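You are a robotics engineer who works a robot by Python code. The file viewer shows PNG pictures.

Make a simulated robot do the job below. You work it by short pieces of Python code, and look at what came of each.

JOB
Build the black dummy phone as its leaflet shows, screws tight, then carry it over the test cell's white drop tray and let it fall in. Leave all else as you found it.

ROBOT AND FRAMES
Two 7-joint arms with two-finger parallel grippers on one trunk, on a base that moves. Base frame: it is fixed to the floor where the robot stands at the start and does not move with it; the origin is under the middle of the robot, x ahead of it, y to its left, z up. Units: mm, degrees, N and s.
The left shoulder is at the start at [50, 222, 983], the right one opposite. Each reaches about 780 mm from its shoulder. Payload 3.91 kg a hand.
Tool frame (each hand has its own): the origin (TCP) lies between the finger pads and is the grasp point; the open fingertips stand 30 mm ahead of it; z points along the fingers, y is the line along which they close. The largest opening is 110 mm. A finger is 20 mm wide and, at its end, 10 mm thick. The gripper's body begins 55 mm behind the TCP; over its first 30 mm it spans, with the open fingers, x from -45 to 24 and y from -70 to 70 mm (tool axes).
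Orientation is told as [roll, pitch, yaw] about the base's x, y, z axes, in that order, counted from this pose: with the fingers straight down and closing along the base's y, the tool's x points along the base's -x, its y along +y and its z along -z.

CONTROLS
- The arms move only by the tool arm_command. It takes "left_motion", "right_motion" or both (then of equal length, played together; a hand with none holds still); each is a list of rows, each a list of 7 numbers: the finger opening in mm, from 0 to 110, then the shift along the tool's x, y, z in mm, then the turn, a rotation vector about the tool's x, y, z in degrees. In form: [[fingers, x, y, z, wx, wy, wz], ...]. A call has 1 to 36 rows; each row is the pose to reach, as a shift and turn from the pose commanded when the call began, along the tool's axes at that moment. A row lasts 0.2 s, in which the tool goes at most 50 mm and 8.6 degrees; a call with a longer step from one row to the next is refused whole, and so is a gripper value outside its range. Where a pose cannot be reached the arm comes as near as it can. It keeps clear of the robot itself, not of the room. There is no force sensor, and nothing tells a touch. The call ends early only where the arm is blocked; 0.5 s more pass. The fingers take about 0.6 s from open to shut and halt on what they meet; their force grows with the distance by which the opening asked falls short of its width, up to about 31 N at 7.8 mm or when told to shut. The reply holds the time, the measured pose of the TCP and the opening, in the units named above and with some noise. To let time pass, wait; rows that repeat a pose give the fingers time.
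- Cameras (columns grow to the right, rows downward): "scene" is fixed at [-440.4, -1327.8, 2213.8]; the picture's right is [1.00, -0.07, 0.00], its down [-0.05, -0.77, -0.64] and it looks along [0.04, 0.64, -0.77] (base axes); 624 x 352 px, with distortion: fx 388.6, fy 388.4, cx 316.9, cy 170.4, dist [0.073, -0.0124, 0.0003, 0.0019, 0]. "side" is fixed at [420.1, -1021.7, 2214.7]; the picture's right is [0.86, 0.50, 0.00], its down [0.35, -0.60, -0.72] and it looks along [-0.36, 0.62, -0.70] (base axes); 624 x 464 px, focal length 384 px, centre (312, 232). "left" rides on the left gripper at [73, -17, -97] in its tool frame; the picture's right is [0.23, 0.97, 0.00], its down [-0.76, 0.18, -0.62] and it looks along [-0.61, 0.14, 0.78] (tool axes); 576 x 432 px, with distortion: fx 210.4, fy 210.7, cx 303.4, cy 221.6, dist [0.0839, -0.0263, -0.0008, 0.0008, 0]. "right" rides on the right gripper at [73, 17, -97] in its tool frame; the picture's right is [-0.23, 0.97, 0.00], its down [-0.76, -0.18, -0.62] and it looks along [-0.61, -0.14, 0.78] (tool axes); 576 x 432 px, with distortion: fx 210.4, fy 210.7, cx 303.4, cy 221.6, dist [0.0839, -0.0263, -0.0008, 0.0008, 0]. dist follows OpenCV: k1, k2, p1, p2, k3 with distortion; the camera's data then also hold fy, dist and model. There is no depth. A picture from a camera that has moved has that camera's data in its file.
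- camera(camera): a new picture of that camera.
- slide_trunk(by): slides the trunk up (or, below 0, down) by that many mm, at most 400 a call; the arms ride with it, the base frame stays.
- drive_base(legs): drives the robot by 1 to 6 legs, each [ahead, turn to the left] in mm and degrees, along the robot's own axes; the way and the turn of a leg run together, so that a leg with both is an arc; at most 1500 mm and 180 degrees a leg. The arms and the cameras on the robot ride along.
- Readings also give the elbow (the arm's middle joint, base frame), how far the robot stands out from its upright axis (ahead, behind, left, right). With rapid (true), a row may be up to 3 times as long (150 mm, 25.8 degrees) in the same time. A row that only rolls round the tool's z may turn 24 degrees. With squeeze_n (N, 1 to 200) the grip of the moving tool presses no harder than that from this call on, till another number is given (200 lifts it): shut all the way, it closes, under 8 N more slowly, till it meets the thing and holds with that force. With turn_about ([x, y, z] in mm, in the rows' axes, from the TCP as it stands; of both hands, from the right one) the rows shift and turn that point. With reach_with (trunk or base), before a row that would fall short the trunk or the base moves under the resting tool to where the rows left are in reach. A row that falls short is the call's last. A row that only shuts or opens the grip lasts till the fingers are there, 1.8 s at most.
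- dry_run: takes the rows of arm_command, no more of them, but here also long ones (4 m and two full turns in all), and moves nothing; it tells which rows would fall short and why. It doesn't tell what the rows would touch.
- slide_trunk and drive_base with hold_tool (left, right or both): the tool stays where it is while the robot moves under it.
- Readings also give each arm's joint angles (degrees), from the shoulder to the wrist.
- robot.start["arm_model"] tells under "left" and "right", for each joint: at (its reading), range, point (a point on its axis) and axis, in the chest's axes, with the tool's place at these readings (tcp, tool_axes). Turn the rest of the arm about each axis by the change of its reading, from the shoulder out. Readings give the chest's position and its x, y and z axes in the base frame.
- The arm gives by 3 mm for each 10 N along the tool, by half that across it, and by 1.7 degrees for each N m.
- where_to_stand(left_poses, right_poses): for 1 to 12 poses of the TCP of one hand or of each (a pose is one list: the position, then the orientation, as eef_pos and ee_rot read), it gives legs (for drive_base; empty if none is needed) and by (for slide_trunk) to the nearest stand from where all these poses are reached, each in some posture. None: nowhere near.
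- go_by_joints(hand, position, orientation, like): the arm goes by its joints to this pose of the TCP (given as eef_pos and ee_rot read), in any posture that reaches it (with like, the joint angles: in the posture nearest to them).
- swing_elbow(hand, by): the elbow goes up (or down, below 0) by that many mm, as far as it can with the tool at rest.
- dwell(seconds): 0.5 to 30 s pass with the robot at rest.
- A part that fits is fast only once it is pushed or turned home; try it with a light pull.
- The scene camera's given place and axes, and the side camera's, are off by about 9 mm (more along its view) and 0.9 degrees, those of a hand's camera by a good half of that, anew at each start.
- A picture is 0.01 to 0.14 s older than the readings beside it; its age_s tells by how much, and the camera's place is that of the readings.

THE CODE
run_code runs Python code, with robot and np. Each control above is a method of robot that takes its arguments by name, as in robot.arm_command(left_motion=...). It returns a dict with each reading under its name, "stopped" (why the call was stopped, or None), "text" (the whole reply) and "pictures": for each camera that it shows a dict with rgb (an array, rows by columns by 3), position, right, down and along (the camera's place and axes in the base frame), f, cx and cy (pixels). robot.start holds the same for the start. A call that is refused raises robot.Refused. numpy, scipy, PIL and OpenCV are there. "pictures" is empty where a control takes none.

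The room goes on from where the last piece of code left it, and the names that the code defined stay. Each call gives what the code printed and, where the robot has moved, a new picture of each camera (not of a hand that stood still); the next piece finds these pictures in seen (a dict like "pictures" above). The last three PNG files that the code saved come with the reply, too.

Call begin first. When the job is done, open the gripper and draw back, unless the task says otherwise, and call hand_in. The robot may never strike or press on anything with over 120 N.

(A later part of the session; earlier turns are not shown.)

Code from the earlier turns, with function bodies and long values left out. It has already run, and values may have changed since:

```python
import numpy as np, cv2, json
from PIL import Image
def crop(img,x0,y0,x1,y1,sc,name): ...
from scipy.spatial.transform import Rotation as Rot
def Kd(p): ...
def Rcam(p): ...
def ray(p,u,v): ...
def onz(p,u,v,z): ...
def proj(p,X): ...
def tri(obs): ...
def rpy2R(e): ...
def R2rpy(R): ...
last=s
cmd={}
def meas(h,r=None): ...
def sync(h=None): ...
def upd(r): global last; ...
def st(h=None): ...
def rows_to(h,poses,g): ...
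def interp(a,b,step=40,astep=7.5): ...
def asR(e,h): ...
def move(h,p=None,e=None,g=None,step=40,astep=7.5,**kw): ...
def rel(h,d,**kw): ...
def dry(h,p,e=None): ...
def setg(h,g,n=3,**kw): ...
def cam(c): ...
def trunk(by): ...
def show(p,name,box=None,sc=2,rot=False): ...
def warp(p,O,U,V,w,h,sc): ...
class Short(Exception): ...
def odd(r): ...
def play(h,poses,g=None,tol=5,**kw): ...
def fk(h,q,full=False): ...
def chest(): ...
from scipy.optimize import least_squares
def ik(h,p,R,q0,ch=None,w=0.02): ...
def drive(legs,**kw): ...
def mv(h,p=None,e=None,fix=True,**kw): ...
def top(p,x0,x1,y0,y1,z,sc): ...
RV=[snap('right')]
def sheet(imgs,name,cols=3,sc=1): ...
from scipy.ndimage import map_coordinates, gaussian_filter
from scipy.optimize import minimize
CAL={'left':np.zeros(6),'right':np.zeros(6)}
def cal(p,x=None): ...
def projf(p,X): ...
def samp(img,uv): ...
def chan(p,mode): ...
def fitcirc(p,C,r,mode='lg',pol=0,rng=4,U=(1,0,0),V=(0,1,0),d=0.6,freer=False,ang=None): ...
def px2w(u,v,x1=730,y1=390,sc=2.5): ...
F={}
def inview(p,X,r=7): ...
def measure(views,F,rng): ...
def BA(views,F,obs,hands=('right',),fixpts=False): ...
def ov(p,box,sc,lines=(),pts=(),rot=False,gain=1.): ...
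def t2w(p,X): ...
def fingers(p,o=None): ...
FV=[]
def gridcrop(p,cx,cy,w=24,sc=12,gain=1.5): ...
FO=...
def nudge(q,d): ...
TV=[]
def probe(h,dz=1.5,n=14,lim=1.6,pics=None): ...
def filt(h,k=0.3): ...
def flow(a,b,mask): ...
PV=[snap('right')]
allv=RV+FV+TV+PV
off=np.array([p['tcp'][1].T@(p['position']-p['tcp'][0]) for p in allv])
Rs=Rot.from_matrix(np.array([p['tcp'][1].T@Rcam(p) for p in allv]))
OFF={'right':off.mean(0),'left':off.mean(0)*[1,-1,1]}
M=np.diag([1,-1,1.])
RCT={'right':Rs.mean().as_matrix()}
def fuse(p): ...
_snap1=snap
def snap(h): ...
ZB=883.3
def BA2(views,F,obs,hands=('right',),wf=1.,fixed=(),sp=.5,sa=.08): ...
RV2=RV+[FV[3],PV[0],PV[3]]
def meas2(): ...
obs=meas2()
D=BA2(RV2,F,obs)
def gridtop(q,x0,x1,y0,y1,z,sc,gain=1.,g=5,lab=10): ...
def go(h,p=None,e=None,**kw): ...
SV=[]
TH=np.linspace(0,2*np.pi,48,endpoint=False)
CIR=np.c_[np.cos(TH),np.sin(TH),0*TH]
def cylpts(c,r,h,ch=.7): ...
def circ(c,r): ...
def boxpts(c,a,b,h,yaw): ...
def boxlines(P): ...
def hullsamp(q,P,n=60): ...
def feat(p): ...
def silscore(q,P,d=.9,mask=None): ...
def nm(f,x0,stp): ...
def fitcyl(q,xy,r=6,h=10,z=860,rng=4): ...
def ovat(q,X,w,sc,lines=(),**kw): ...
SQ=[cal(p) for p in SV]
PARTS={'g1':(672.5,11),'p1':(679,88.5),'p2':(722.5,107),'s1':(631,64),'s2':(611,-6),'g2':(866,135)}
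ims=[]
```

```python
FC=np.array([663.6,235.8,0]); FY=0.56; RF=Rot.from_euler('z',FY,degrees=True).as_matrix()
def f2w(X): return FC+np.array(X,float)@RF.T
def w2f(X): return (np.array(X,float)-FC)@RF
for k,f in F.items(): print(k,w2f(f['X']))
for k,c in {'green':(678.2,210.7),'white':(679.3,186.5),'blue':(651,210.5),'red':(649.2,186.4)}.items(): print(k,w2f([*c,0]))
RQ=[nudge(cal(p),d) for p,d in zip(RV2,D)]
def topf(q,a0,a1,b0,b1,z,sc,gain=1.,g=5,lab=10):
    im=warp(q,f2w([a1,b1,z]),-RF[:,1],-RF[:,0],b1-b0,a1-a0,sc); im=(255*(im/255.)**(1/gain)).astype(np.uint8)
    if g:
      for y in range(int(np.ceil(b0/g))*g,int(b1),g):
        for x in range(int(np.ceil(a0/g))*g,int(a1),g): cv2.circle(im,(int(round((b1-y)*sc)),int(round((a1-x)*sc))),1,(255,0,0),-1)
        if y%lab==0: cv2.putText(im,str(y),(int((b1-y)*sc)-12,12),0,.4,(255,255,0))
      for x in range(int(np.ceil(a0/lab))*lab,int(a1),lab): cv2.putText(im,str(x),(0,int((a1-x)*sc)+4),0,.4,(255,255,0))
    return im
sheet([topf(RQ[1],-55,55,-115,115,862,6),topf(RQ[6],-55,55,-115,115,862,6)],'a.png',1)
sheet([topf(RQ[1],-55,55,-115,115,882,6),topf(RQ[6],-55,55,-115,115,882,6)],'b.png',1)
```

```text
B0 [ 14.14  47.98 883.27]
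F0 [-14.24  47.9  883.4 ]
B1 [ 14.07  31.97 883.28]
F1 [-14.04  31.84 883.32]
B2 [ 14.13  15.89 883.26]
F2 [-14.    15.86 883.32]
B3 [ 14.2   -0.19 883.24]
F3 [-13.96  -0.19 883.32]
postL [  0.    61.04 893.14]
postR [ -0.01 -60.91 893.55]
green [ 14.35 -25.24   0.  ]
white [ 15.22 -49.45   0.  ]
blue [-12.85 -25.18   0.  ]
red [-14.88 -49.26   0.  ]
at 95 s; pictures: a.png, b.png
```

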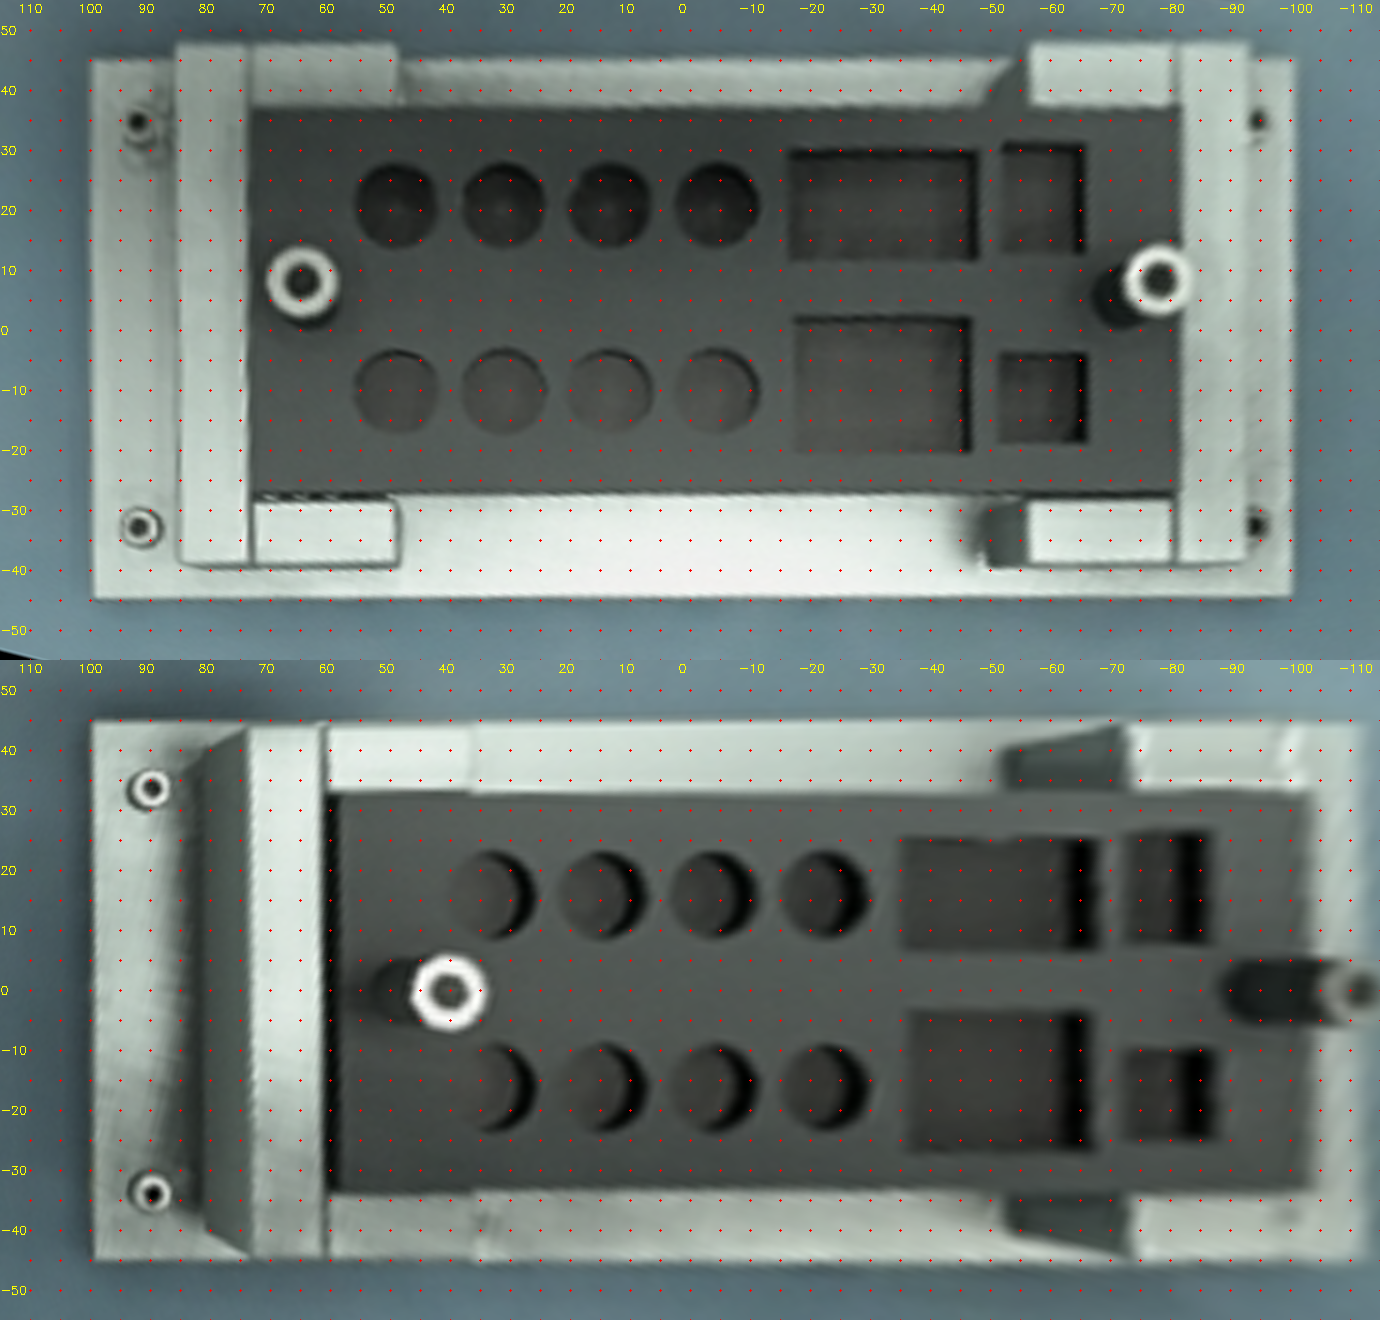

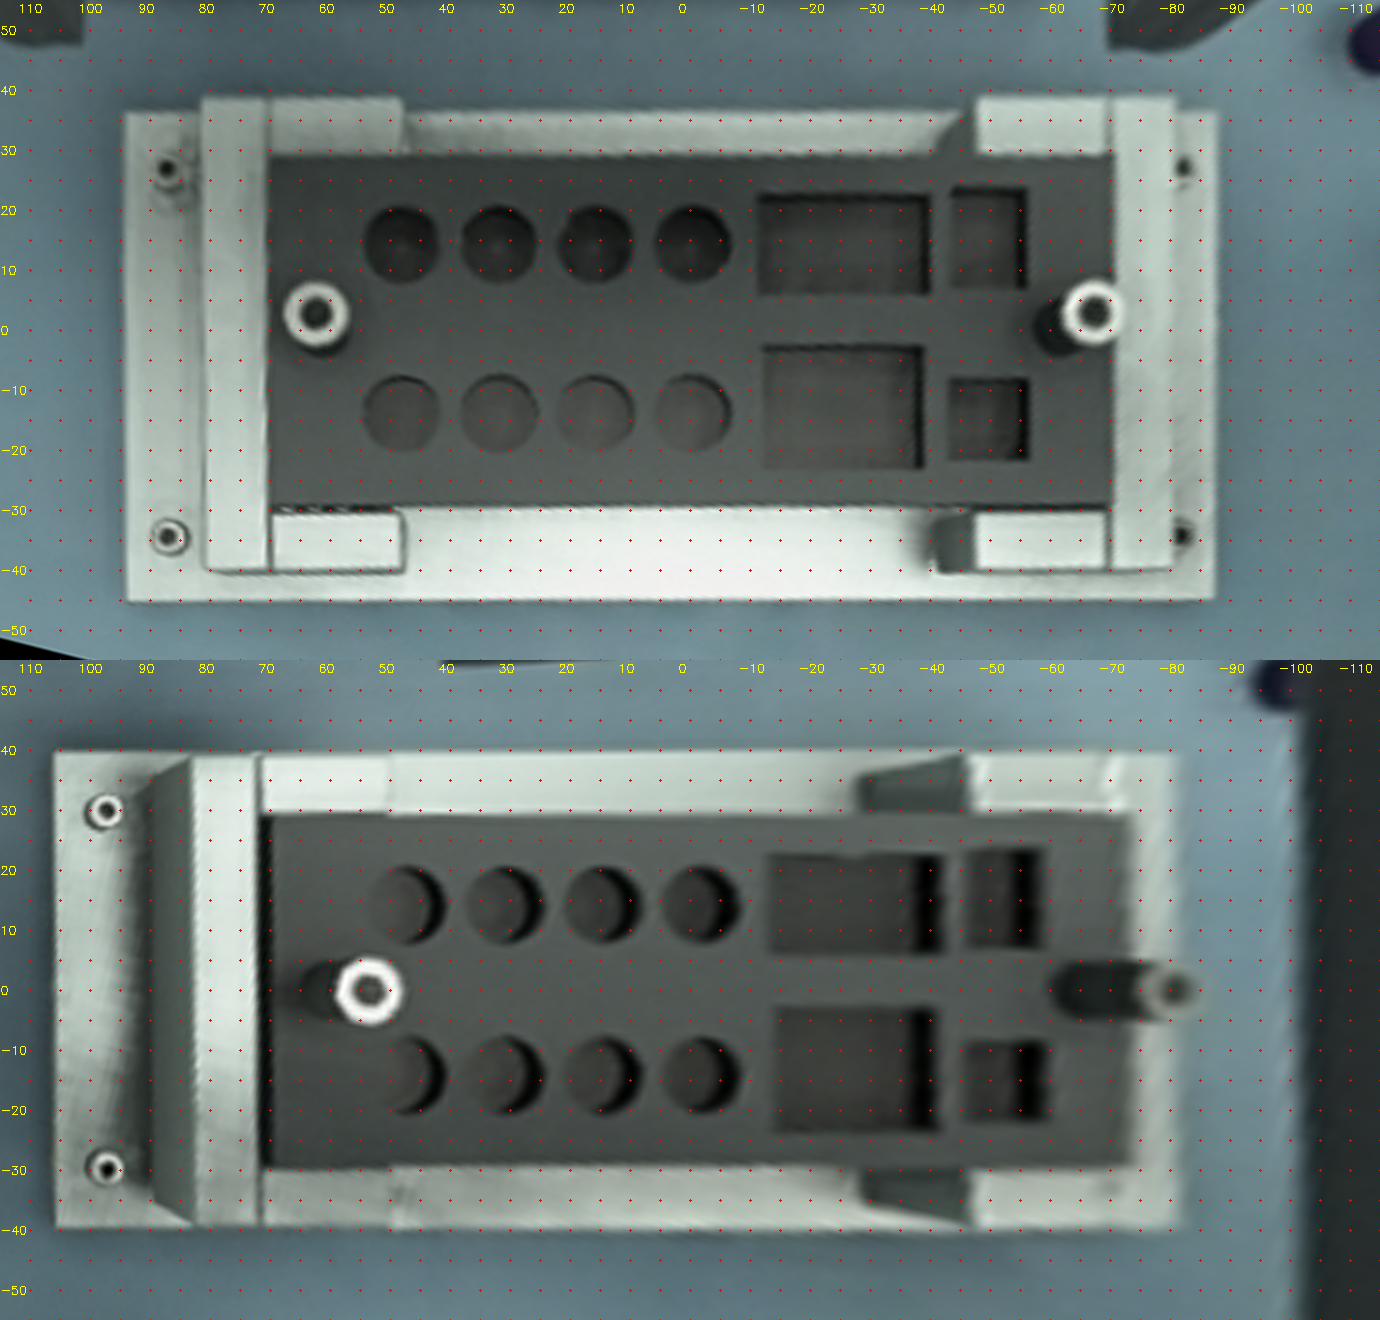

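```python
PK={}
for i,b in enumerate([47.95,31.9,15.88,-0.17]): PK['B%d'%i]=(14.1,b,12.3); PK['F%d'%i]=(-14.05,b,12.3)
PK.update(green=(14.25,-25.25,16.4,28.5),white=(15.2,-49.35,16.4,12.4),blue=(-12.95,-25.2,20.4,26.4),red=(-14.95,-49.3,13.4,13.4))
placed=set(); STATE={'cover':False}
def seg(a,b,z,nrm,step=2.):
    a=np.array(a,float);b=np.array(b,float);n=max(2,int(np.linalg.norm(b-a)/step)); t=(np.arange(n)+.5)/n
    P=np.c_[a+t[:,None]*(b-a),np.full(n,z)]; return P,np.tile([*nrm,0.],(n,1))
def rect(a,b,wa,wb,z,m=1.,step=2.):
    L=[seg([a+s*wa/2,b-wb/2+m],[a+s*wa/2,b+wb/2-m],z,[s,0],step) for s in(1,-1)]+[seg([a-wa/2+m,b+s*wb/2],[a+wa/2-m,b+s*wb/2],z,[0,s],step) for s in(1,-1)]
    return np.vstack([l[0] for l in L]),np.vstack([l[1] for l in L])
def ring(a,b,r,z,k=2): return np.array([a,b,z])+CIR[::k]*r,CIR[::k].copy()
def hullmask(m,q,P,grow=2):
    uv=projf(q,P); H=cv2.convexHull(np.int32(np.clip(uv,-2000,2000))); cv2.fillConvexPoly(m,H,1); cv2.polylines(m,[H],True,1,2*grow)
def gmask(q):
    m=np.zeros((432,576),np.uint8); o=q['open']/2
    for s_ in(1,-1):
        hullmask(m,q,t2w(q,[[x,s_*y,z] for x in(-10,10) for y in(o,o+11) for z in(30,10)]))
        hullmask(m,q,t2w(q,[[x,s_*y,z] for x in(-11,11) for y in(o,o+16) for z in(12,-50)]))
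    cv2.fillPoly(m,[np.array([[0,431],[90,345],[132,280],[500,230],[575,290],[575,431]] if q['hand']=='right' else [[0,431],[100,260],[150,230],[470,277],[510,335],[575,431]])],1)
    return m
def partpts(k,z0=ZB-3,h=13):
    v=PK[k]
    return cylpts(f2w([v[0],v[1],z0]),6,h) if len(v)==3 else boxpts(f2w([v[0],v[1],z0]),v[2]-.4,v[3]-.4,h,FY)
def fixmodel(q,extra=()):
    m0=gmask(q)
    for P in extra: hullmask(m0,q,P)
    m1=m0.copy()
    for k in placed: hullmask(m1,q,partpts(k,ZB,10))
    for sb in(61,-61): hullmask(m1,q,cylpts(f2w([0,sb,ZB]),5,10))
    m2=m1.copy(); hullmask(m2,q,boxpts(f2w([0,0,875]),58,139,8.3,FY))
    m3=m2.copy()
    for sb in(64,-64): hullmask(m3,q,boxpts(f2w([0,sb,862]),79,34,18,FY))
    cl=w2f(q['position']); E=[]
    def add(PN,pol,m,w=1,occl=False):
        P,N=PN
        if occl: ok=((cl-P)*N).sum(1)<3; P,N=P[ok],N[ok]
        if len(P)==0: return
        P=f2w(P);N=N@RF.T; uv=projf(q,P); Xc=(P-q['position'])@Rcam(q)
        ok=(uv[:,0]>4)&(uv[:,0]<571)&(uv[:,1]>4)&(uv[:,1]<427)&(Xc[:,2]>0)&(np.hypot(Xc[:,0],Xc[:,1])<1.8*Xc[:,2]); ok[ok]=m[np.int32(uv[ok,1]),np.int32(uv[ok,0])]==0
        E.append((P[ok],N[ok],np.full(ok.sum(),pol),np.full(ok.sum(),w)))
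    add(rect(0,-.2,90,199.8,862,2,3),1,m3,.6)
    if not STATE['cover']:
        add(rect(0,0,58,139,ZB,2,3),-1,m1,.6,True)
        for k,v in PK.items():
            if k not in placed: add(ring(v[0],v[1],v[2]/2,ZB) if len(v)==3 else rect(*v,ZB),-1,m1)
        for sb in(61.02,-60.95): add(ring(0,sb,4.95,893.3),1,m0,1.5); add(ring(0,sb,2.2,893.3,3),-1,m0,1.5)
    return [np.concatenate(x) for x in zip(*E)]
def edgefind(q,P,N,pol,R,img):
    uv=projf(q,P); T=np.cross(N,[0,0,1.]); t=projf(q,P+T*.1)-uv; n=np.c_[-t[:,1],t[:,0]]; n/=np.linalg.norm(n,axis=1)[:,None]; n*=np.sign(((projf(q,P+N*.1)-uv)*n).sum(1))[:,None]
    ss=np.arange(-R,R+.01,.125); U=uv[:,None]+ss[None,:,None]*n[:,None]
    G=(samp(img,(U-.6*n[:,None]).reshape(-1,2))-samp(img,(U+.6*n[:,None]).reshape(-1,2))).reshape(len(P),-1)
    G=np.where(pol[:,None]==0,np.abs(G),G*pol[:,None]); j=G.argmax(1); gm=G.max(1); W=np.clip(G-.6*gm[:,None],0,None)*(np.abs(ss[None]-ss[j][:,None])<1.3); sj=(W*ss).sum(1)/(W.sum(1)+1e-9)
    ok=(j>0)&(j<len(ss)-1)&(gm>3); return uv+sj[:,None]*n,n,ok*np.clip(gm/12,0,1)
def register(p,extra=(),verbose=True,model=None):
    q0=cal(p); img=gaussian_filter(p['rgb'].astype(float).mean(2),.5); d=np.zeros(6)
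    for R in(4,2.5,1.6,1.6):
        q=nudge(q0,d); P,N,pol,w=(model or fixmodel)(q,[X+(q['tcp'][0]-q0['tcp'][0]) for X in extra]); e,n,c=edgefind(q,P,N,pol,R,img)
        f=lambda d:np.r_[((projf(nudge(q0,d),P)-e)*n).sum(1)*c*w/.5,d[:3]/.8,d[3:]/.08]
        o=least_squares(f,d,loss='cauchy',f_scale=1.); d=o.x
    q=nudge(q0,d); r=((projf(q,P)-e)*n).sum(1)[c>.3]
    if verbose: print('reg',d,'n',len(r),'mad',round(np.median(np.abs(r)),2),'tcp',q['tcp'][0])
    q['P']=P; return q
for i,p in enumerate(RV2): q=register(p); print('   BA',D[i][:3])
Image.fromarray(ov(q,(130,50,470,270),4,pts=q['P'])).save('a.png')
```

```text
reg [ 1.69 -1.91  0.2   0.25  0.25  0.02] n 543 mad 0.27 tcp [659.28 249.44 939.46]
   BA [ 0.39 -0.55  0.34]
reg [ 3.86 -0.66 -0.26  0.24  0.88 -0.02] n 626 mad 0.32 tcp [688.94 259.61 978.73]
   BA [-0.38  0.37  0.06]
reg [ 2.24 -1.87 -0.19  0.41  0.47  0.01] n 558 mad 0.3 tcp [689.86 228.62 958.26]
   BA [ 0.08  0.1  -0.3 ]
reg [ 0.86 -0.29 -0.79  0.03 -0.06  0.05] n 538 mad 0.35 tcp [647.85 229.43 950.2 ]
   BA [ 0.8   0.04 -0.47]
reg [ 0.02  0.39 -0.88  0.02 -0.07 -0.05] n 495 mad 0.36 tcp [648.2  201.49 989.03]
   BA [ 0.27  0.43 -0.47]
reg [-2.25 -0.13  0.36  0.1  -0.59 -0.02] n 448 mad 0.37 tcp [618.19 249.32 950.24]
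   BA [0.13 0.16 0.02]
reg [-0.94 -2.36  0.52  0.59 -0.07 -0.01] n 565 mad 0.16 tcp [648.45 298.95 949.04]
   BA [-0.43  0.08 -0.06]
reg [ 3.48 -0.39  0.21  0.13  0.72  0.02] n 628 mad 0.27 tcp [659.5  300.75 959.27]
   BA [0.08 0.17 0.16]
reg [ 2.86  2.31  0.32 -0.64  0.66 -0.05] n 450 mad 0.35 tcp [648.6  320.67 949.62]
   BA [-0.2  -0.28  0.66]
reg [-0.01  0.57  0.43 -0.14  0.32 -0.22] n 515 mad 0.2 tcp [618.11 129.5  959.72]
   BA [-0.5   0.03 -0.23]
reg [ 3.54 -1.29 -1.03  0.21  0.74  0.01] n 494 mad 0.33 tcp [662.21 243.5  918.2 ]
   BA [ 0.15 -0.36  0.08]
reg [ 2.55 -1.2  -0.65  0.22  0.73 -0.01] n 492 mad 0.32 tcp [662.38 243.13 914.99]
   BA [-0.3  -0.22 -0.03]
at 95 s; pictures: a.png
```

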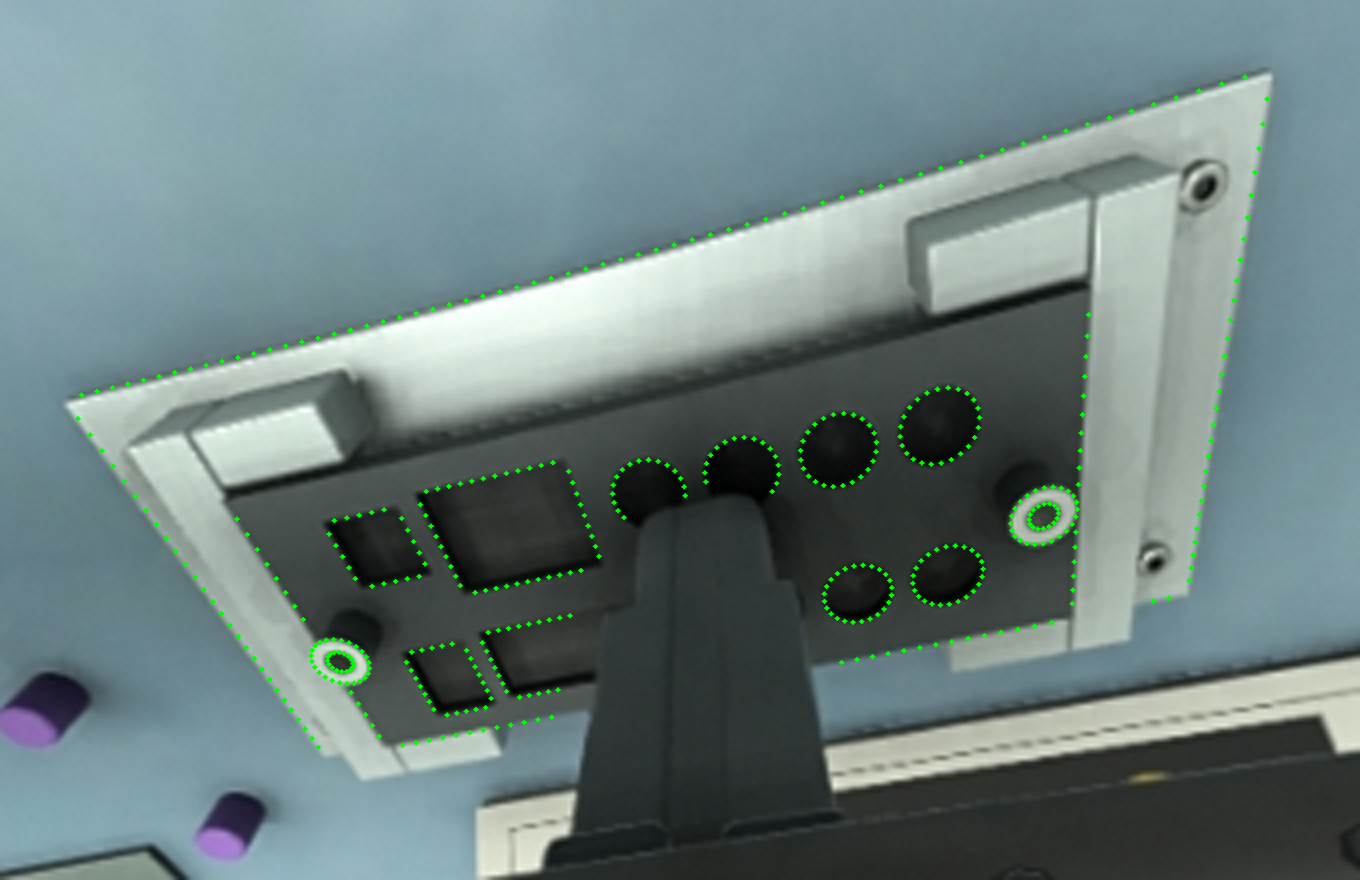

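```python
MP=dict(pz=862.,pa=90.,pb=199.8,pca=0.,pcb=-.2,ba=58.,bb=139.,postz=893.3,pro=4.95,pri=2.2,grow=0.)
def fixgroups(MP):
    G=[('plate',rect(MP['pca'],MP['pcb'],MP['pa'],MP['pb'],MP['pz'],2,3.03),1,3,.6,False)]
    if not STATE['cover']:
        G.append(('base',rect(0,0,MP['ba'],MP['bb'],ZB,2,3.03),-1,1,.6,True))
        for k,v in PK.items():
            if k not in placed:
                P,N=ring(v[0],v[1],v[2]/2,ZB) if len(v)==3 else rect(*v,ZB); G.append((k,(P+N*MP['grow'],N),-1,1,1,False))
        for sb in(61.02,-60.95): G+= [('po',ring(0,sb,MP['pro'],MP['postz']),1,0,1.5,False),('pi',ring(0,sb,MP['pri'],MP['postz'],3),-1,0,1.5,False)]
    return G
def fixmodel(q,extra=(),idx=False):
    m0=gmask(q)
    for P in extra: hullmask(m0,q,P)
    m1=m0.copy()
    for k in placed: hullmask(m1,q,partpts(k,ZB,10))
    for sb in(61,-61): hullmask(m1,q,cylpts(f2w([0,sb,ZB]),5,10))
    m3=m1.copy(); hullmask(m3,q,boxpts(f2w([0,0,875]),58,139,22 if STATE['cover'] else 8.3,FY))
    for sb in(64,-64): hullmask(m3,q,boxpts(f2w([0,sb,862]),79,34,18,FY))
    ms={0:m0,1:m1,3:m3}; cl=w2f(q['position']); E=[]; n0=0
    for name,(P,N),pol,mi,w,occl in fixgroups(MP):
        ok=((cl-P)*N).sum(1)<3 if occl else np.ones(len(P),bool)
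        P=f2w(P);N=N@RF.T; uv=projf(q,P); Xc=(P-q['position'])@Rcam(q)
        ok&=(uv[:,0]>4)&(uv[:,0]<571)&(uv[:,1]>4)&(uv[:,1]<427)&(Xc[:,2]>0)&(np.hypot(Xc[:,0],Xc[:,1])<1.8*Xc[:,2]); ok[ok]=ms[mi][np.int32(uv[ok,1]),np.int32(uv[ok,0])]==0
        E.append((P[ok],N[ok],np.full(ok.sum(),pol),np.full(ok.sum(),w),n0+np.where(ok)[0])); n0+=len(ok)
    out=[np.concatenate(x) for x in zip(*E)]
    return out if idx else out[:4]
def joint(views,hand,keys,iters=2):
    global D
    Dv=np.zeros((len(views),6)); 
    base=np.vstack([g[1][0] for g in fixgroups(MP)]); MP0=dict(MP)
    dP={}
    for k in keys:
        M2=dict(MP0); M2[k]+=.01; dP[k]=(np.vstack([g[1][0] for g in fixgroups(M2)])-base)/.01
    xk=np.zeros(len(keys))
    for it in range(iters):
        data=[]
        for p in views:
            q=register(p,verbose=False); img=gaussian_filter(p['rgb'].astype(float).mean(2),.5); P,N,pol,w,I=fixmodel(q,idx=True)
            if len(I) and I.max()>=len(base): raise Exception
            e,n,c=edgefind(q,P,N,pol,2,img); data.append((I,e,n,c*w))
        def res(x):
            PP=f2w(base+sum(dP[k]*x[8+j] for j,k in enumerate(keys))); Dv=x[8+len(keys):].reshape(-1,6); out=[]
            for p,d,(I,e,n,c) in zip(views,Dv,data): out.append(((projf(nudge(cal(p,x[:6]),d),PP[I])-e)*n).sum(1)*c/.8)
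            q=cal(views[0],x[:6])
            for o,sy,sx,u,v in FO[hand]: out.append((projf(q,t2w(q,[sx*(10+x[6]),sy*(o/2+x[7]),30]))[0]-[u,v])/.4)
            return np.concatenate(out+[(Dv/([.5]*3+[.06]*3)).ravel(),x[:6]/[3,3,3,.5,.5,.5],[x[6]/.3,(x[7]-1.1)/.5]])
        x0=np.r_[CAL[hand],0,1.1,xk,Dv.ravel()]
        o=least_squares(res,x0,loss='soft_l1',f_scale=1); CAL[hand]=o.x[:6]; xk=o.x[8:8+len(keys)]; Dv=o.x[8+len(keys):].reshape(-1,6)
        print(CAL[hand],o.x[6:8],dict(zip(keys,np.round(xk,2))),o.cost)
        break
    for j,k in enumerate(keys): MP[k]=MP0[k]+xk[j]
    return Dv
for _ in range(2): Dv=joint(RV2,'right',list(MP))
print(MP); print(Dv)
for i,p in enumerate(RV2): q=register(p)
```

```text
[-2.48  2.46 -1.64 -0.37  0.04 -0.08] [-0.16  1.16] {'pz': np.float64(0.95), 'pa': np.float64(-0.8), 'pb': np.float64(-0.19), 'pca': np.float64(0.02), 'pcb': np.float64(0.04), 'ba': np.float64(0.27), 'bb': np.float64(1.29), 'postz': np.float64(0.41), 'pro': np.float64(-0.06), 'pri': np.float64(0.25), 'grow': np.float64(0.24)} 200.2959817605299
[-2.49  2.44 -1.66 -0.38  0.05 -0.08] [-0.15  1.16] {'pz': np.float64(-0.03), 'pa': np.float64(0.0), 'pb': np.float64(0.04), 'pca': np.float64(0.0), 'pcb': np.float64(-0.02), 'ba': np.float64(0.03), 'bb': np.float64(0.4), 'postz': np.float64(0.01), 'pro': np.float64(0.0), 'pri': np.float64(0.0), 'grow': np.float64(0.0)} 210.6992755718429
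{'pz': np.float64(862.9143779889993), 'pa': np.float64(89.19817486945227), 'pb': np.float64(199.64580612968803), 'pca': np.float64(0.02561229798016585), 'pcb': np.float64(-0.1875116253362121), 'ba': np.float64(58.29359480576655), 'bb': np.float64(140.69232409514103), 'postz': np.float64(893.7219912789868), 'pro': np.float64(4.890461185132773), 'pri': np.float64(2.457467307716531), 'grow': np.float64(0.2435700627258452)}
[[ 0.47 -0.71  0.31 -0.01 -0.05 -0.05]
 [-0.05  0.36  0.26  0.01  0.02 -0.  ]
 [ 0.19 -0.13  0.16 -0.03 -0.    0.03]
 [ 0.89 -0.03 -0.11 -0.04 -0.04  0.05]
 [ 0.13  0.12 -0.05 -0.01 -0.02 -0.01]
 [ 0.12  0.19  0.69 -0.01 -0.02 -0.01]
 [-0.59 -0.41 -0.25  0.03  0.02 -0.01]
 [ 0.37  0.26  0.31  0.01 -0.01 -0.  ]
 [-0.02 -0.16  0.83 -0.05 -0.   -0.03]
 [-0.58 -0.14 -0.19 -0.01  0.02  0.01]
 [ 0.38 -0.28 -0.56 -0.01 -0.03  0.01]
 [-0.42 -0.18 -0.17 -0.    0.01 -0.01]]
reg [ 0.07 -0.69  0.24 -0.01 -0.14 -0.07] n 541 mad 0.11 tcp [658.96 249.76 939.73]
reg [ 0.08  0.46  0.28 -0.01  0.04 -0.01] n 627 mad 0.11 tcp [687.93 259.89 979.24]
reg [ 0.29 -0.09  0.23 -0.04  0.02  0.04] n 577 mad 0.15 tcp [689.41 228.92 958.66]
reg [ 0.94  0.34 -0.15 -0.12 -0.03  0.07] n 528 mad 0.15 tcp [647.82 229.55 950.84]
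reg [ 0.09  0.28  0.06 -0.04 -0.02 -0.01] n 494 mad 0.18 tcp [648.09 201.19 989.93]
reg [ 0.14  0.22  0.82 -0.01 -0.02 -0.01] n 449 mad 0.17 tcp [618.69 249.32 950.69]
reg [-0.64 -0.61 -0.1   0.08  0.01 -0.01] n 565 mad 0.11 tcp [648.48 299.03 948.71]
reg [ 0.42  0.27  0.33  0.01  0.   -0.01] n 624 mad 0.1 tcp [658.83 301.01 959.37]
reg [ 0.06  0.36  0.69 -0.16  0.   -0.07] n 444 mad 0.11 tcp [647.98 320.32 949.95]
reg [-0.8  -0.18 -0.19 -0.01 -0.02  0.  ] n 521 mad 0.12 tcp [618.47 129.17 959.09]
reg [ 0.31 -0.32 -0.57 -0.   -0.04  0.01] n 490 mad 0.13 tcp [661.58 243.75 918.65]
reg [-0.5  -0.2  -0.17  0.   -0.01 -0.01] n 484 mad 0.13 tcp [661.79 243.4  915.45]
at 95 s; pictures: none, as the robot has not moved
```

```python
def Rz(yaw,pitch=0): return rpy2R([0,pitch,yaw])
YP=-90+FY
def fitcyl(q,xy,r=5.85,h=13,z=860,rng=4):
    m=gmask(q); f=lambda x:-silscore(q,cylpts([x[0],x[1],z],r,h),mask=m)
    gs=np.arange(-rng,rng+.01,.8); b=min((f([xy[0]+a,xy[1]+c]),xy[0]+a,xy[1]+c) for a in gs for c in gs)
    return nm(f,b[1:],.4)
def hovercyl(h,xy,R,offx=4,g=30,z=915,zs=960,r=5.85,ht=13):
    t=np.r_[xy,z]-R[:,0]*offx*np.array([1,1,0])
    if cmd[h][0][2]<zs-1: go(h,[*cmd[h][0][:2],zs])
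    go(h,[*t[:2],max(zs,z)],R,g=g); go(h,t,R,step=20)
    q=cal(snap(h)); x,f=fitcyl(q,xy,r,ht); print('cyl',x,round(f,2),'tcp',q['tcp'][0])
    return q,x
def grab(h,q,xy,offx=4,z=896,**kw):
    R=cmd[h][1]; t=np.r_[xy,z]-R[:,0]*offx*np.array([1,1,0]); d=t-q['tcp'][0]; d[2]=z-cmd[h][0][2]
    rel(h,[d[0],d[1],d[2]*.3]); rel(h,[0,0,d[2]*.7],step=6)
    setg(h,0,2,**kw); print('opening',last[h+'_opening'])
q,xy=hovercyl('right',(672.7,11.2),Rz(YP))
Image.fromarray(ovat(q,np.r_[xy,866],50,8,[circ([*xy,860],6),circ([*xy,873],6)])).save('a.png')
```

```text
cyl [671.27  12.04] -6.46 tcp [671.62   7.4  915.28]
at 99 s; pictures: scene, right, side, a.png
```

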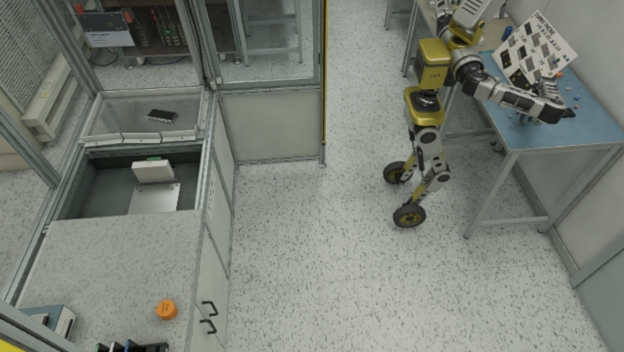

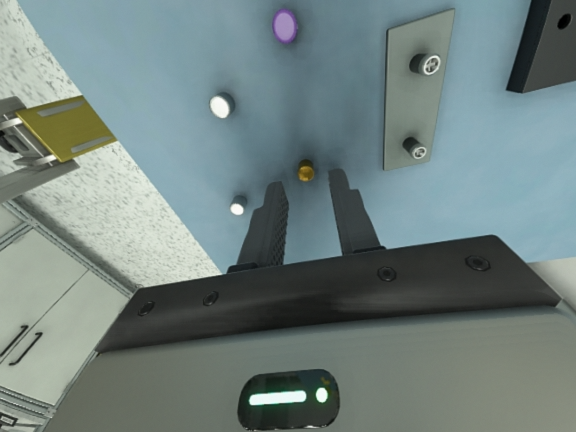

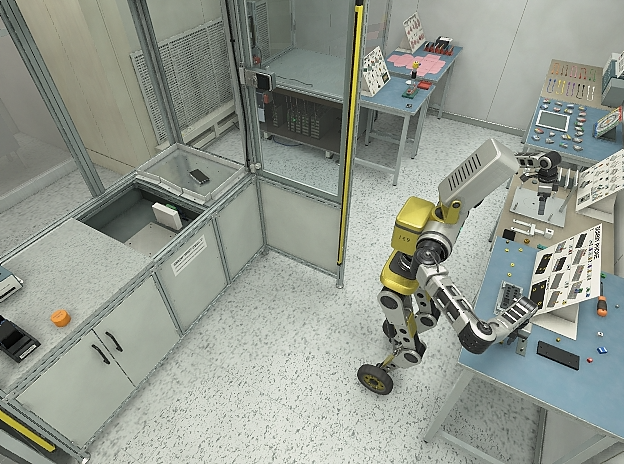

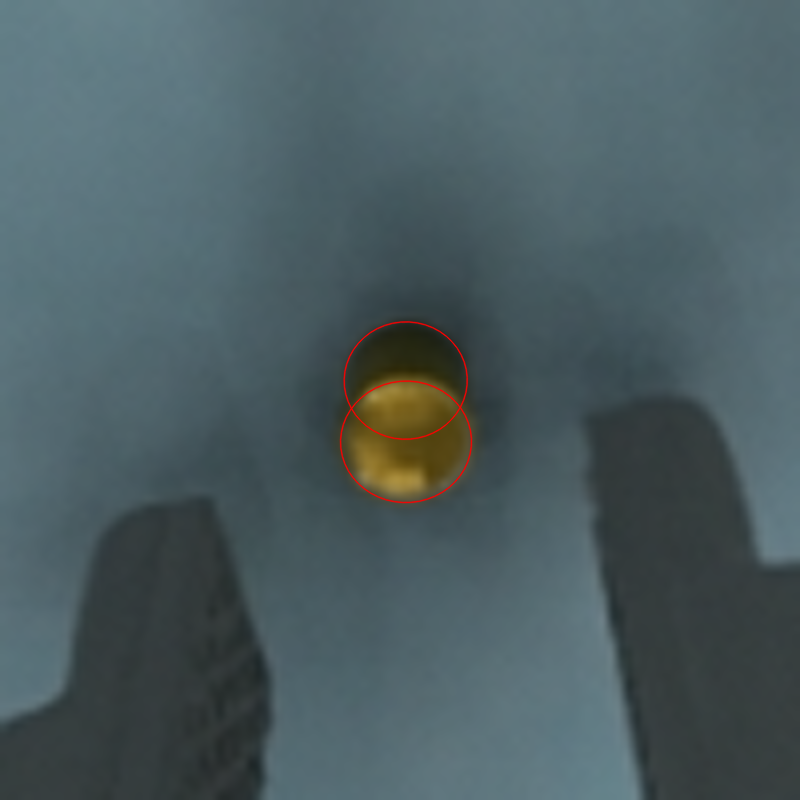

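```python
grab('right',q,xy)
p1=snap('right'); print(p1['tcp'][0])
rel('right',[0,0,50],step=15); p2=snap('right'); print(last['right_opening'])
def heldcyl(q,x0=(4,0),zb=36,r=5.85,h=13):
    def PP(x): return t2w(q,cylpts([x[0],x[1],zb-h],r,h))
    x,f=nm(lambda x:-silscore(q,PP(x)),x0,.5); return x,PP(x)
def tcirc(q,x,z,r=5.85): return t2w(q,circ([x[0],x[1],z],r))
ims=[]
for p in(p1,p2):
    q=cal(p); x,P=heldcyl(q); print(x); ims.append(ovat(q,t2w(q,[4,0,30]),30,12,[tcirc(q,x,36),tcirc(q,x,23)],gain=1.5))
sheet(ims,'a.png',2)
```

```text
opening 10.7
[671.16   8.01 895.59]
10.7
[ 3.98 -0.57]
[ 3.95 -0.45]
at 102 s; pictures: scene, right, side, a.png
```

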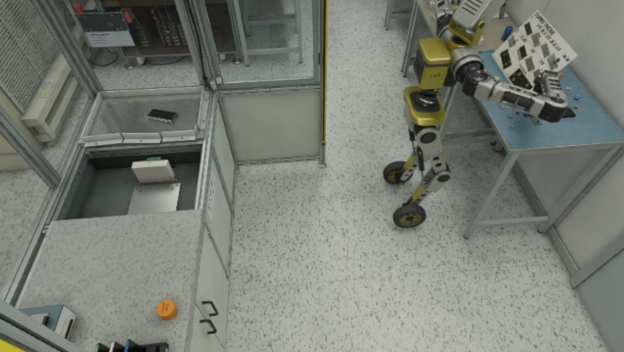

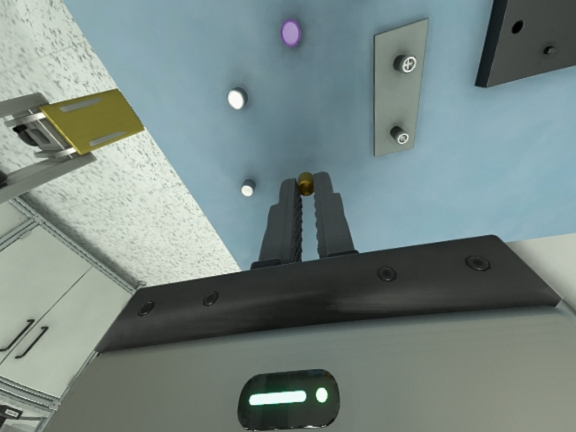

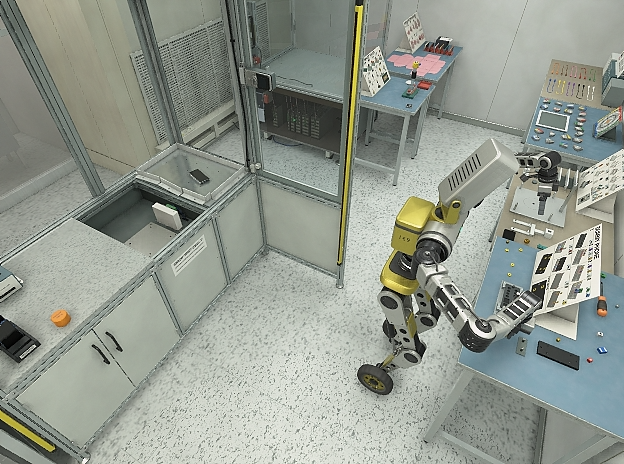

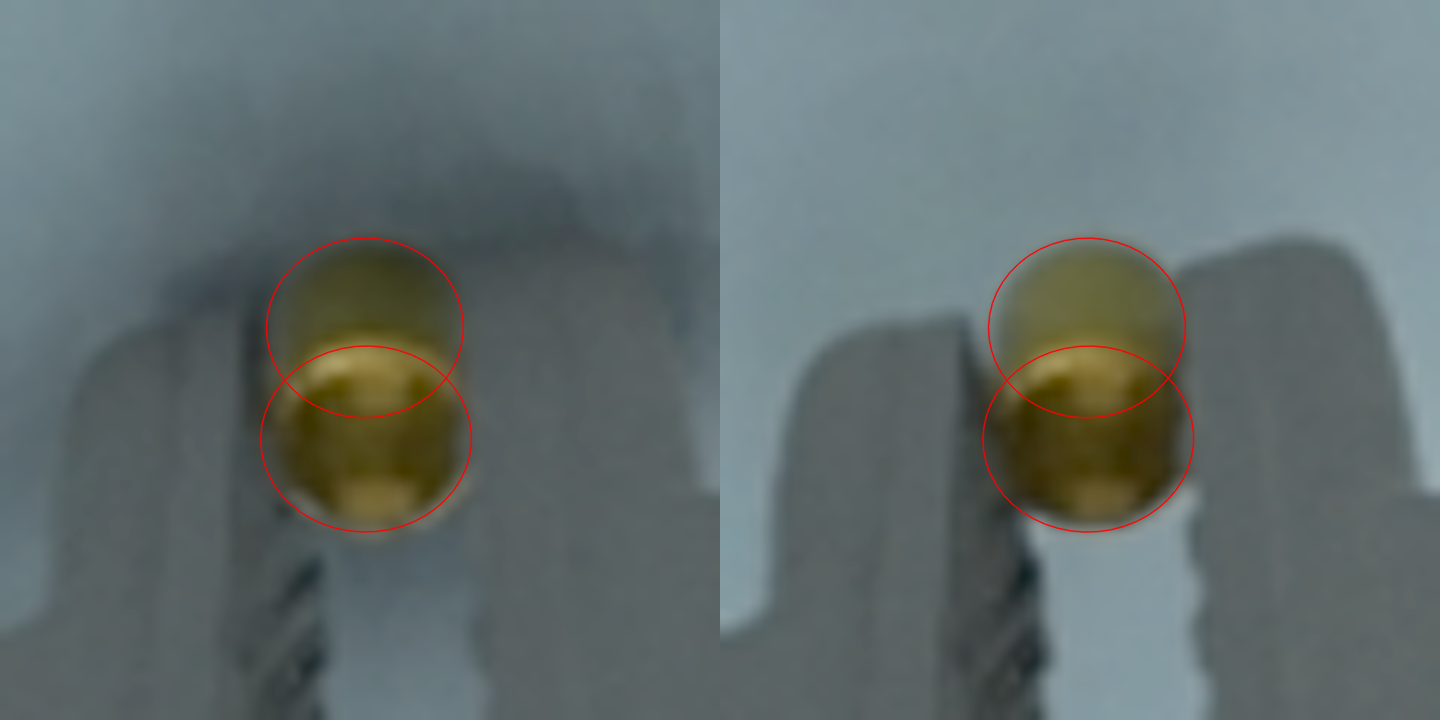

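```python
def align(h,tgt,pt,hz,held=None,tol=.25,n=4,dozs=True,verbose=True):
    # tgt world xy,z ; pt tool point; hz height over tgt
    for i in range(n):
        p=snap(h); ex=[t2w(cal(p),held)] if held is not None else []
        q=register(p,ex,verbose=False); X=t2w(q,pt)[0]; e=np.array(tgt)+[0,0,hz]-X
        if verbose: print('  err',e,'tcp-cmd',q['tcp'][0]-cmd[h][0],'rot',R2rpy(q['tcp'][1]))
        if np.hypot(*e[:2])<tol and abs(e[2])<.8: break
        if i<n-1: rel(h,e*[.85,.85,.85],step=5)
    return q,e
def pkw(k,z=ZB): return f2w([PK[k][0],PK[k][1],z])
def over(h,tgt,pt,hz,R,zs=960):
    t=np.array(tgt)+[0,0,hz]-R@np.array(pt,float)
    if cmd[h][0][2]<zs-1: go(h,[*cmd[h][0][:2],zs])
    go(h,[*t[:2],max(zs,t[2])],R); go(h,t,R,step=15)
pt=np.array([3.95,-.3,36]); held=cylpts([pt[0],pt[1],23],6,13)
over('right',pkw('B0'),pt,12,Rz(YP))
q1,e=align('right',pkw('B0'),pt,12,held,.4,2)
rel('right',[0,0,-10.5],step=4)
q,e=align('right',pkw('B0'),pt,1.5,held)
sheet([ovat(k,pkw('B0'),30,12,[tcirc(k,pt,36),(circ(pkw('B0'),6.4),(0,255,0))],gain=1.8) for k in(q1,q)],'a.png',2)
```

```text
err [-0.44  0.57 -0.62] tcp-cmd [-0.13 -0.22  0.55] rot [  0.57  -0.26 -89.32]
  err [ 0.53 -0.44 -0.65] tcp-cmd [-0.76  0.35  1.11] rot [  0.62  -0.31 -89.41]
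  err [ 0.48 -0.58 -1.31] tcp-cmd [-0.46  0.43  1.76] rot [  0.22  -0.22 -89.43]
  err [ 0.68  0.27 -0.1 ] tcp-cmd [-1.29  0.09  1.67] rot [  0.58  -0.24 -89.4 ]
  err [-0.57  0.52 -0.03] tcp-cmd [-0.61 -0.32  1.69] rot [  0.56  -0.34 -89.39]
  err [-0.4   0.39  0.03] tcp-cmd [-0.24 -0.64  1.66] rot [  0.47  -0.34 -89.4 ]
at 108 s; pictures: scene, right, side, a.png
```

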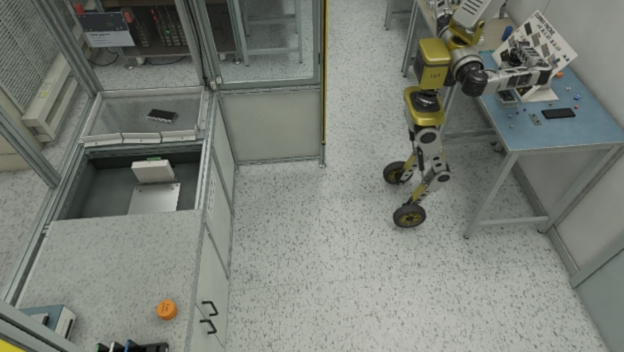

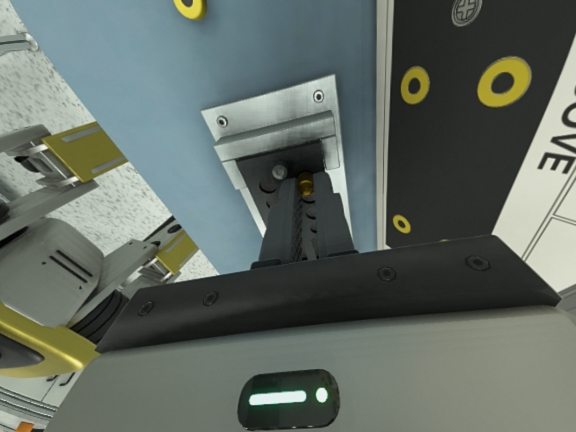

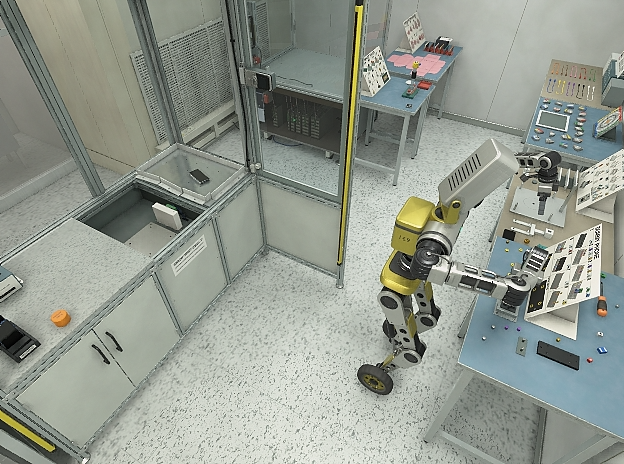

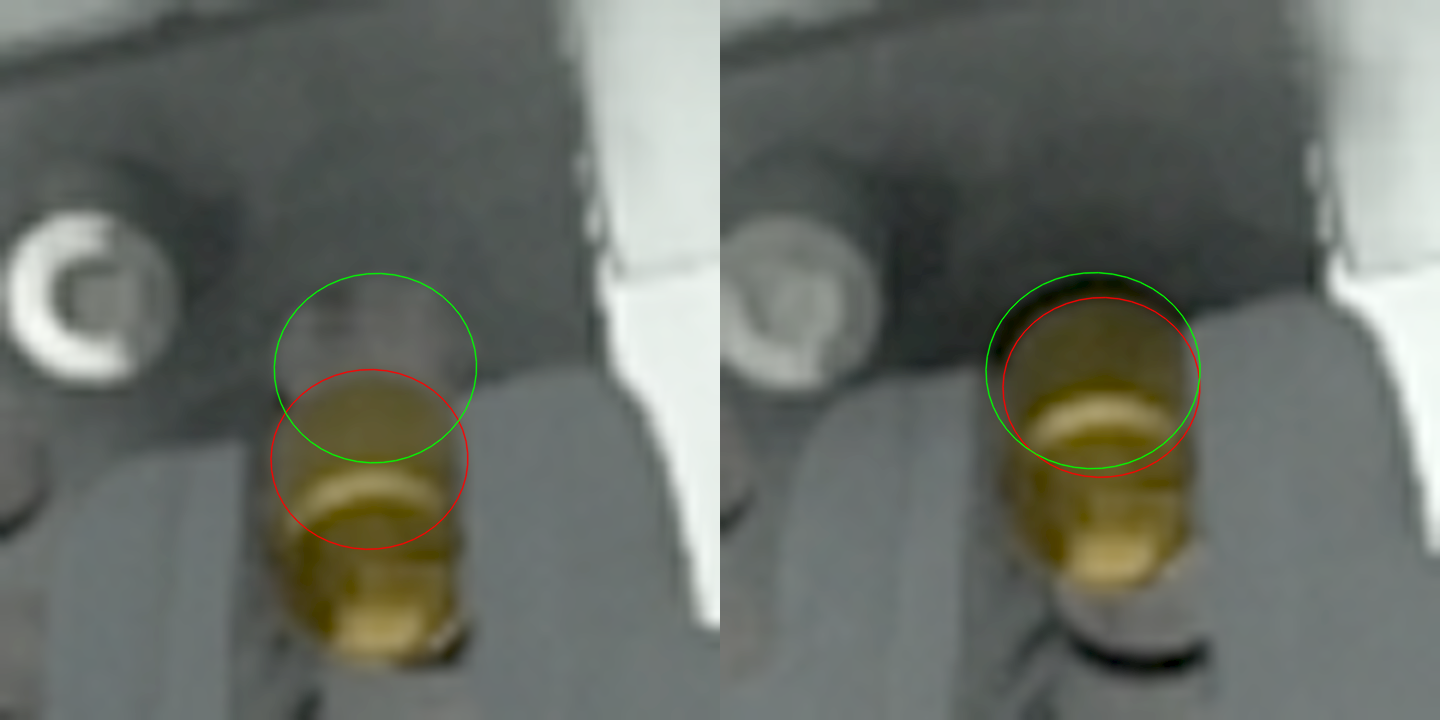

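```python
def where(h,tgt,pt,held=None):
    p=snap(h); q=register(p,[t2w(cal(p),held)] if held is not None else [],verbose=False); e=t2w(q,pt)[0]-tgt
    print('  at',e,'cmd',cmd[h][0]+cmd[h][1]@pt-tgt,'rot',R2rpy(q['tcp'][1]),last[h+'_ee_rot'],last[h+'_opening']); return q,e
rel('right',[-.2,.2,-1.5]); q,e=where('right',pkw('B0'),pt,held)
for i in range(4):
    rel('right',[0,0,-1.3]); q,e=where('right',pkw('B0'),pt,held)
Image.fromarray(ovat(q,pkw('B0'),30,12,[tcirc(q,pt,23),(circ(pkw('B0'),6.4),(0,255,0))],gain=1.8)).save('a.png')
```

```text
at [ 0.42 -0.42 -0.71] cmd [ 0.18  0.55 -1.67] rot [  0.47  -0.33 -89.39] [0.1, -0.3, -89.4] 10.7
  at [-0.11 -0.43 -2.12] cmd [ 0.18  0.55 -2.97] rot [  0.51  -0.31 -89.43] [0.2, -0.3, -89.4] 10.7
  at [ 0.08  0.51 -2.89] cmd [ 0.18  0.55 -4.27] rot [  0.72  -0.28 -89.4 ] [0.1, -0.3, -89.4] 10.7
  at [ 0.05  0.49 -3.54] cmd [ 0.18  0.55 -5.57] rot [  0.75  -0.24 -89.39] [0.1, -0.3, -89.4] 10.7
  at [ 0.06  0.5  -3.54] cmd [ 0.18  0.55 -6.87] rot [  0.77  -0.18 -89.39] [0.1, -0.2, -89.4] 10.7
at 111 s; pictures: scene, right, side, a.png
```

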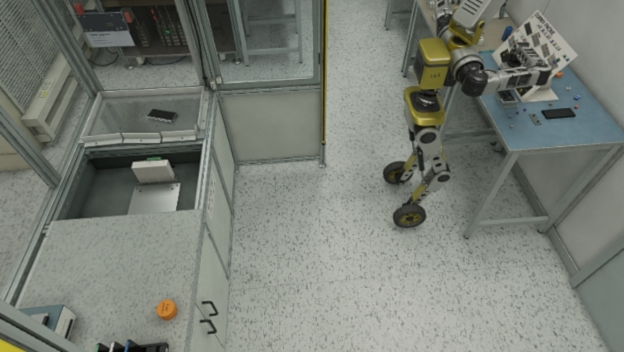

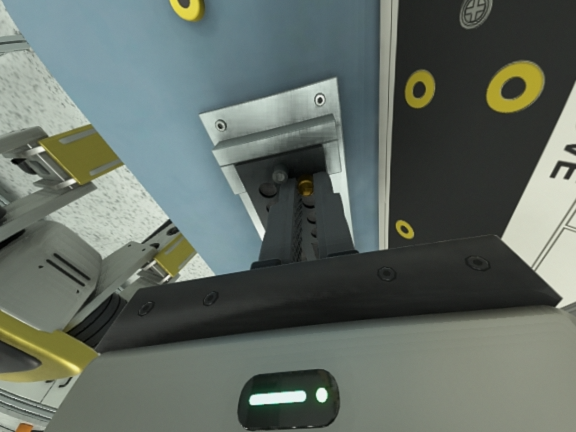

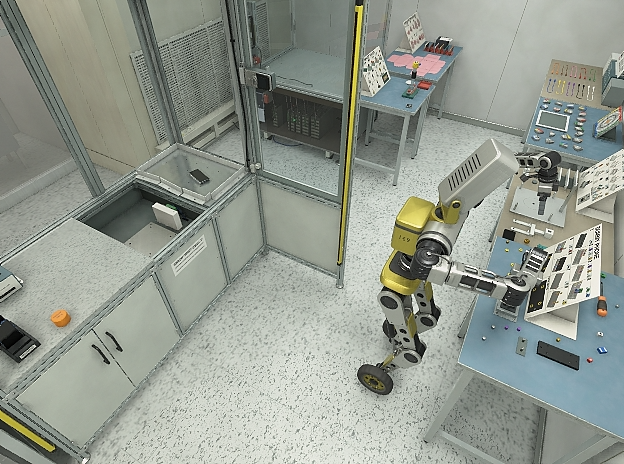

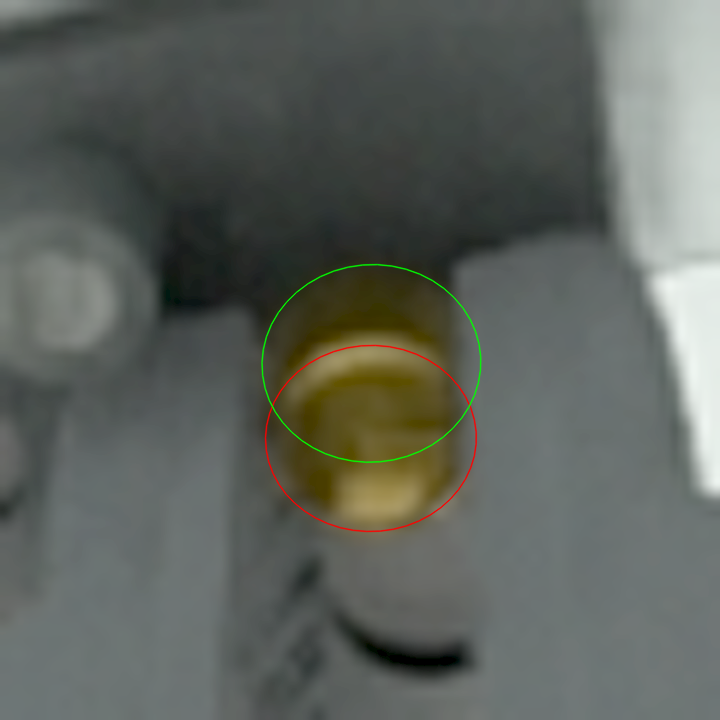

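```python
ims=[]
for dz in(-1.5,-1.5,3,2,1.5,1.5):
    rel('right',[0,0,dz]); q,e=where('right',pkw('B0'),pt,held); ims.append(ovat(q,pkw('B0'),40,6,[tcirc(q,pt,23),(circ(pkw('B0'),6.4),(0,255,0)),(circ(f2w([0,61,893.7]),4.9),(0,255,0))],gain=1.8))
sheet(ims,'a.png',3)
```

```text
at [ 0.05  0.51 -3.63] cmd [ 0.18  0.55 -8.37] rot [  0.91  -0.15 -89.39] [0.2, -0.2, -89.4] 10.7
  at [ 0.07  0.54 -3.63] cmd [ 0.18  0.55 -9.87] rot [  0.93  -0.03 -89.4 ] [0.1, 0.0, -89.5] 10.7
  at [ 0.09  0.55 -3.55] cmd [ 0.18  0.55 -6.87] rot [  0.84  -0.13 -89.41] [0.0, -0.1, -89.5] 10.7
  at [-0.24  0.03 -2.76] cmd [ 0.18  0.55 -4.87] rot [  0.78  -0.15 -89.42] [0.1, -0.1, -89.4] 10.7
  at [ 0.26 -0.66 -1.72] cmd [ 0.18  0.55 -3.37] rot [  0.86  -0.27 -89.38] [0.1, 0.0, -89.4] 10.7
  at [ 0.3  -0.36 -0.46] cmd [ 0.18  0.55 -1.87] rot [  0.83  -0.22 -89.37] [0.1, 0.0, -89.4] 10.7
at 114 s; pictures: scene, right, side, a.png
```

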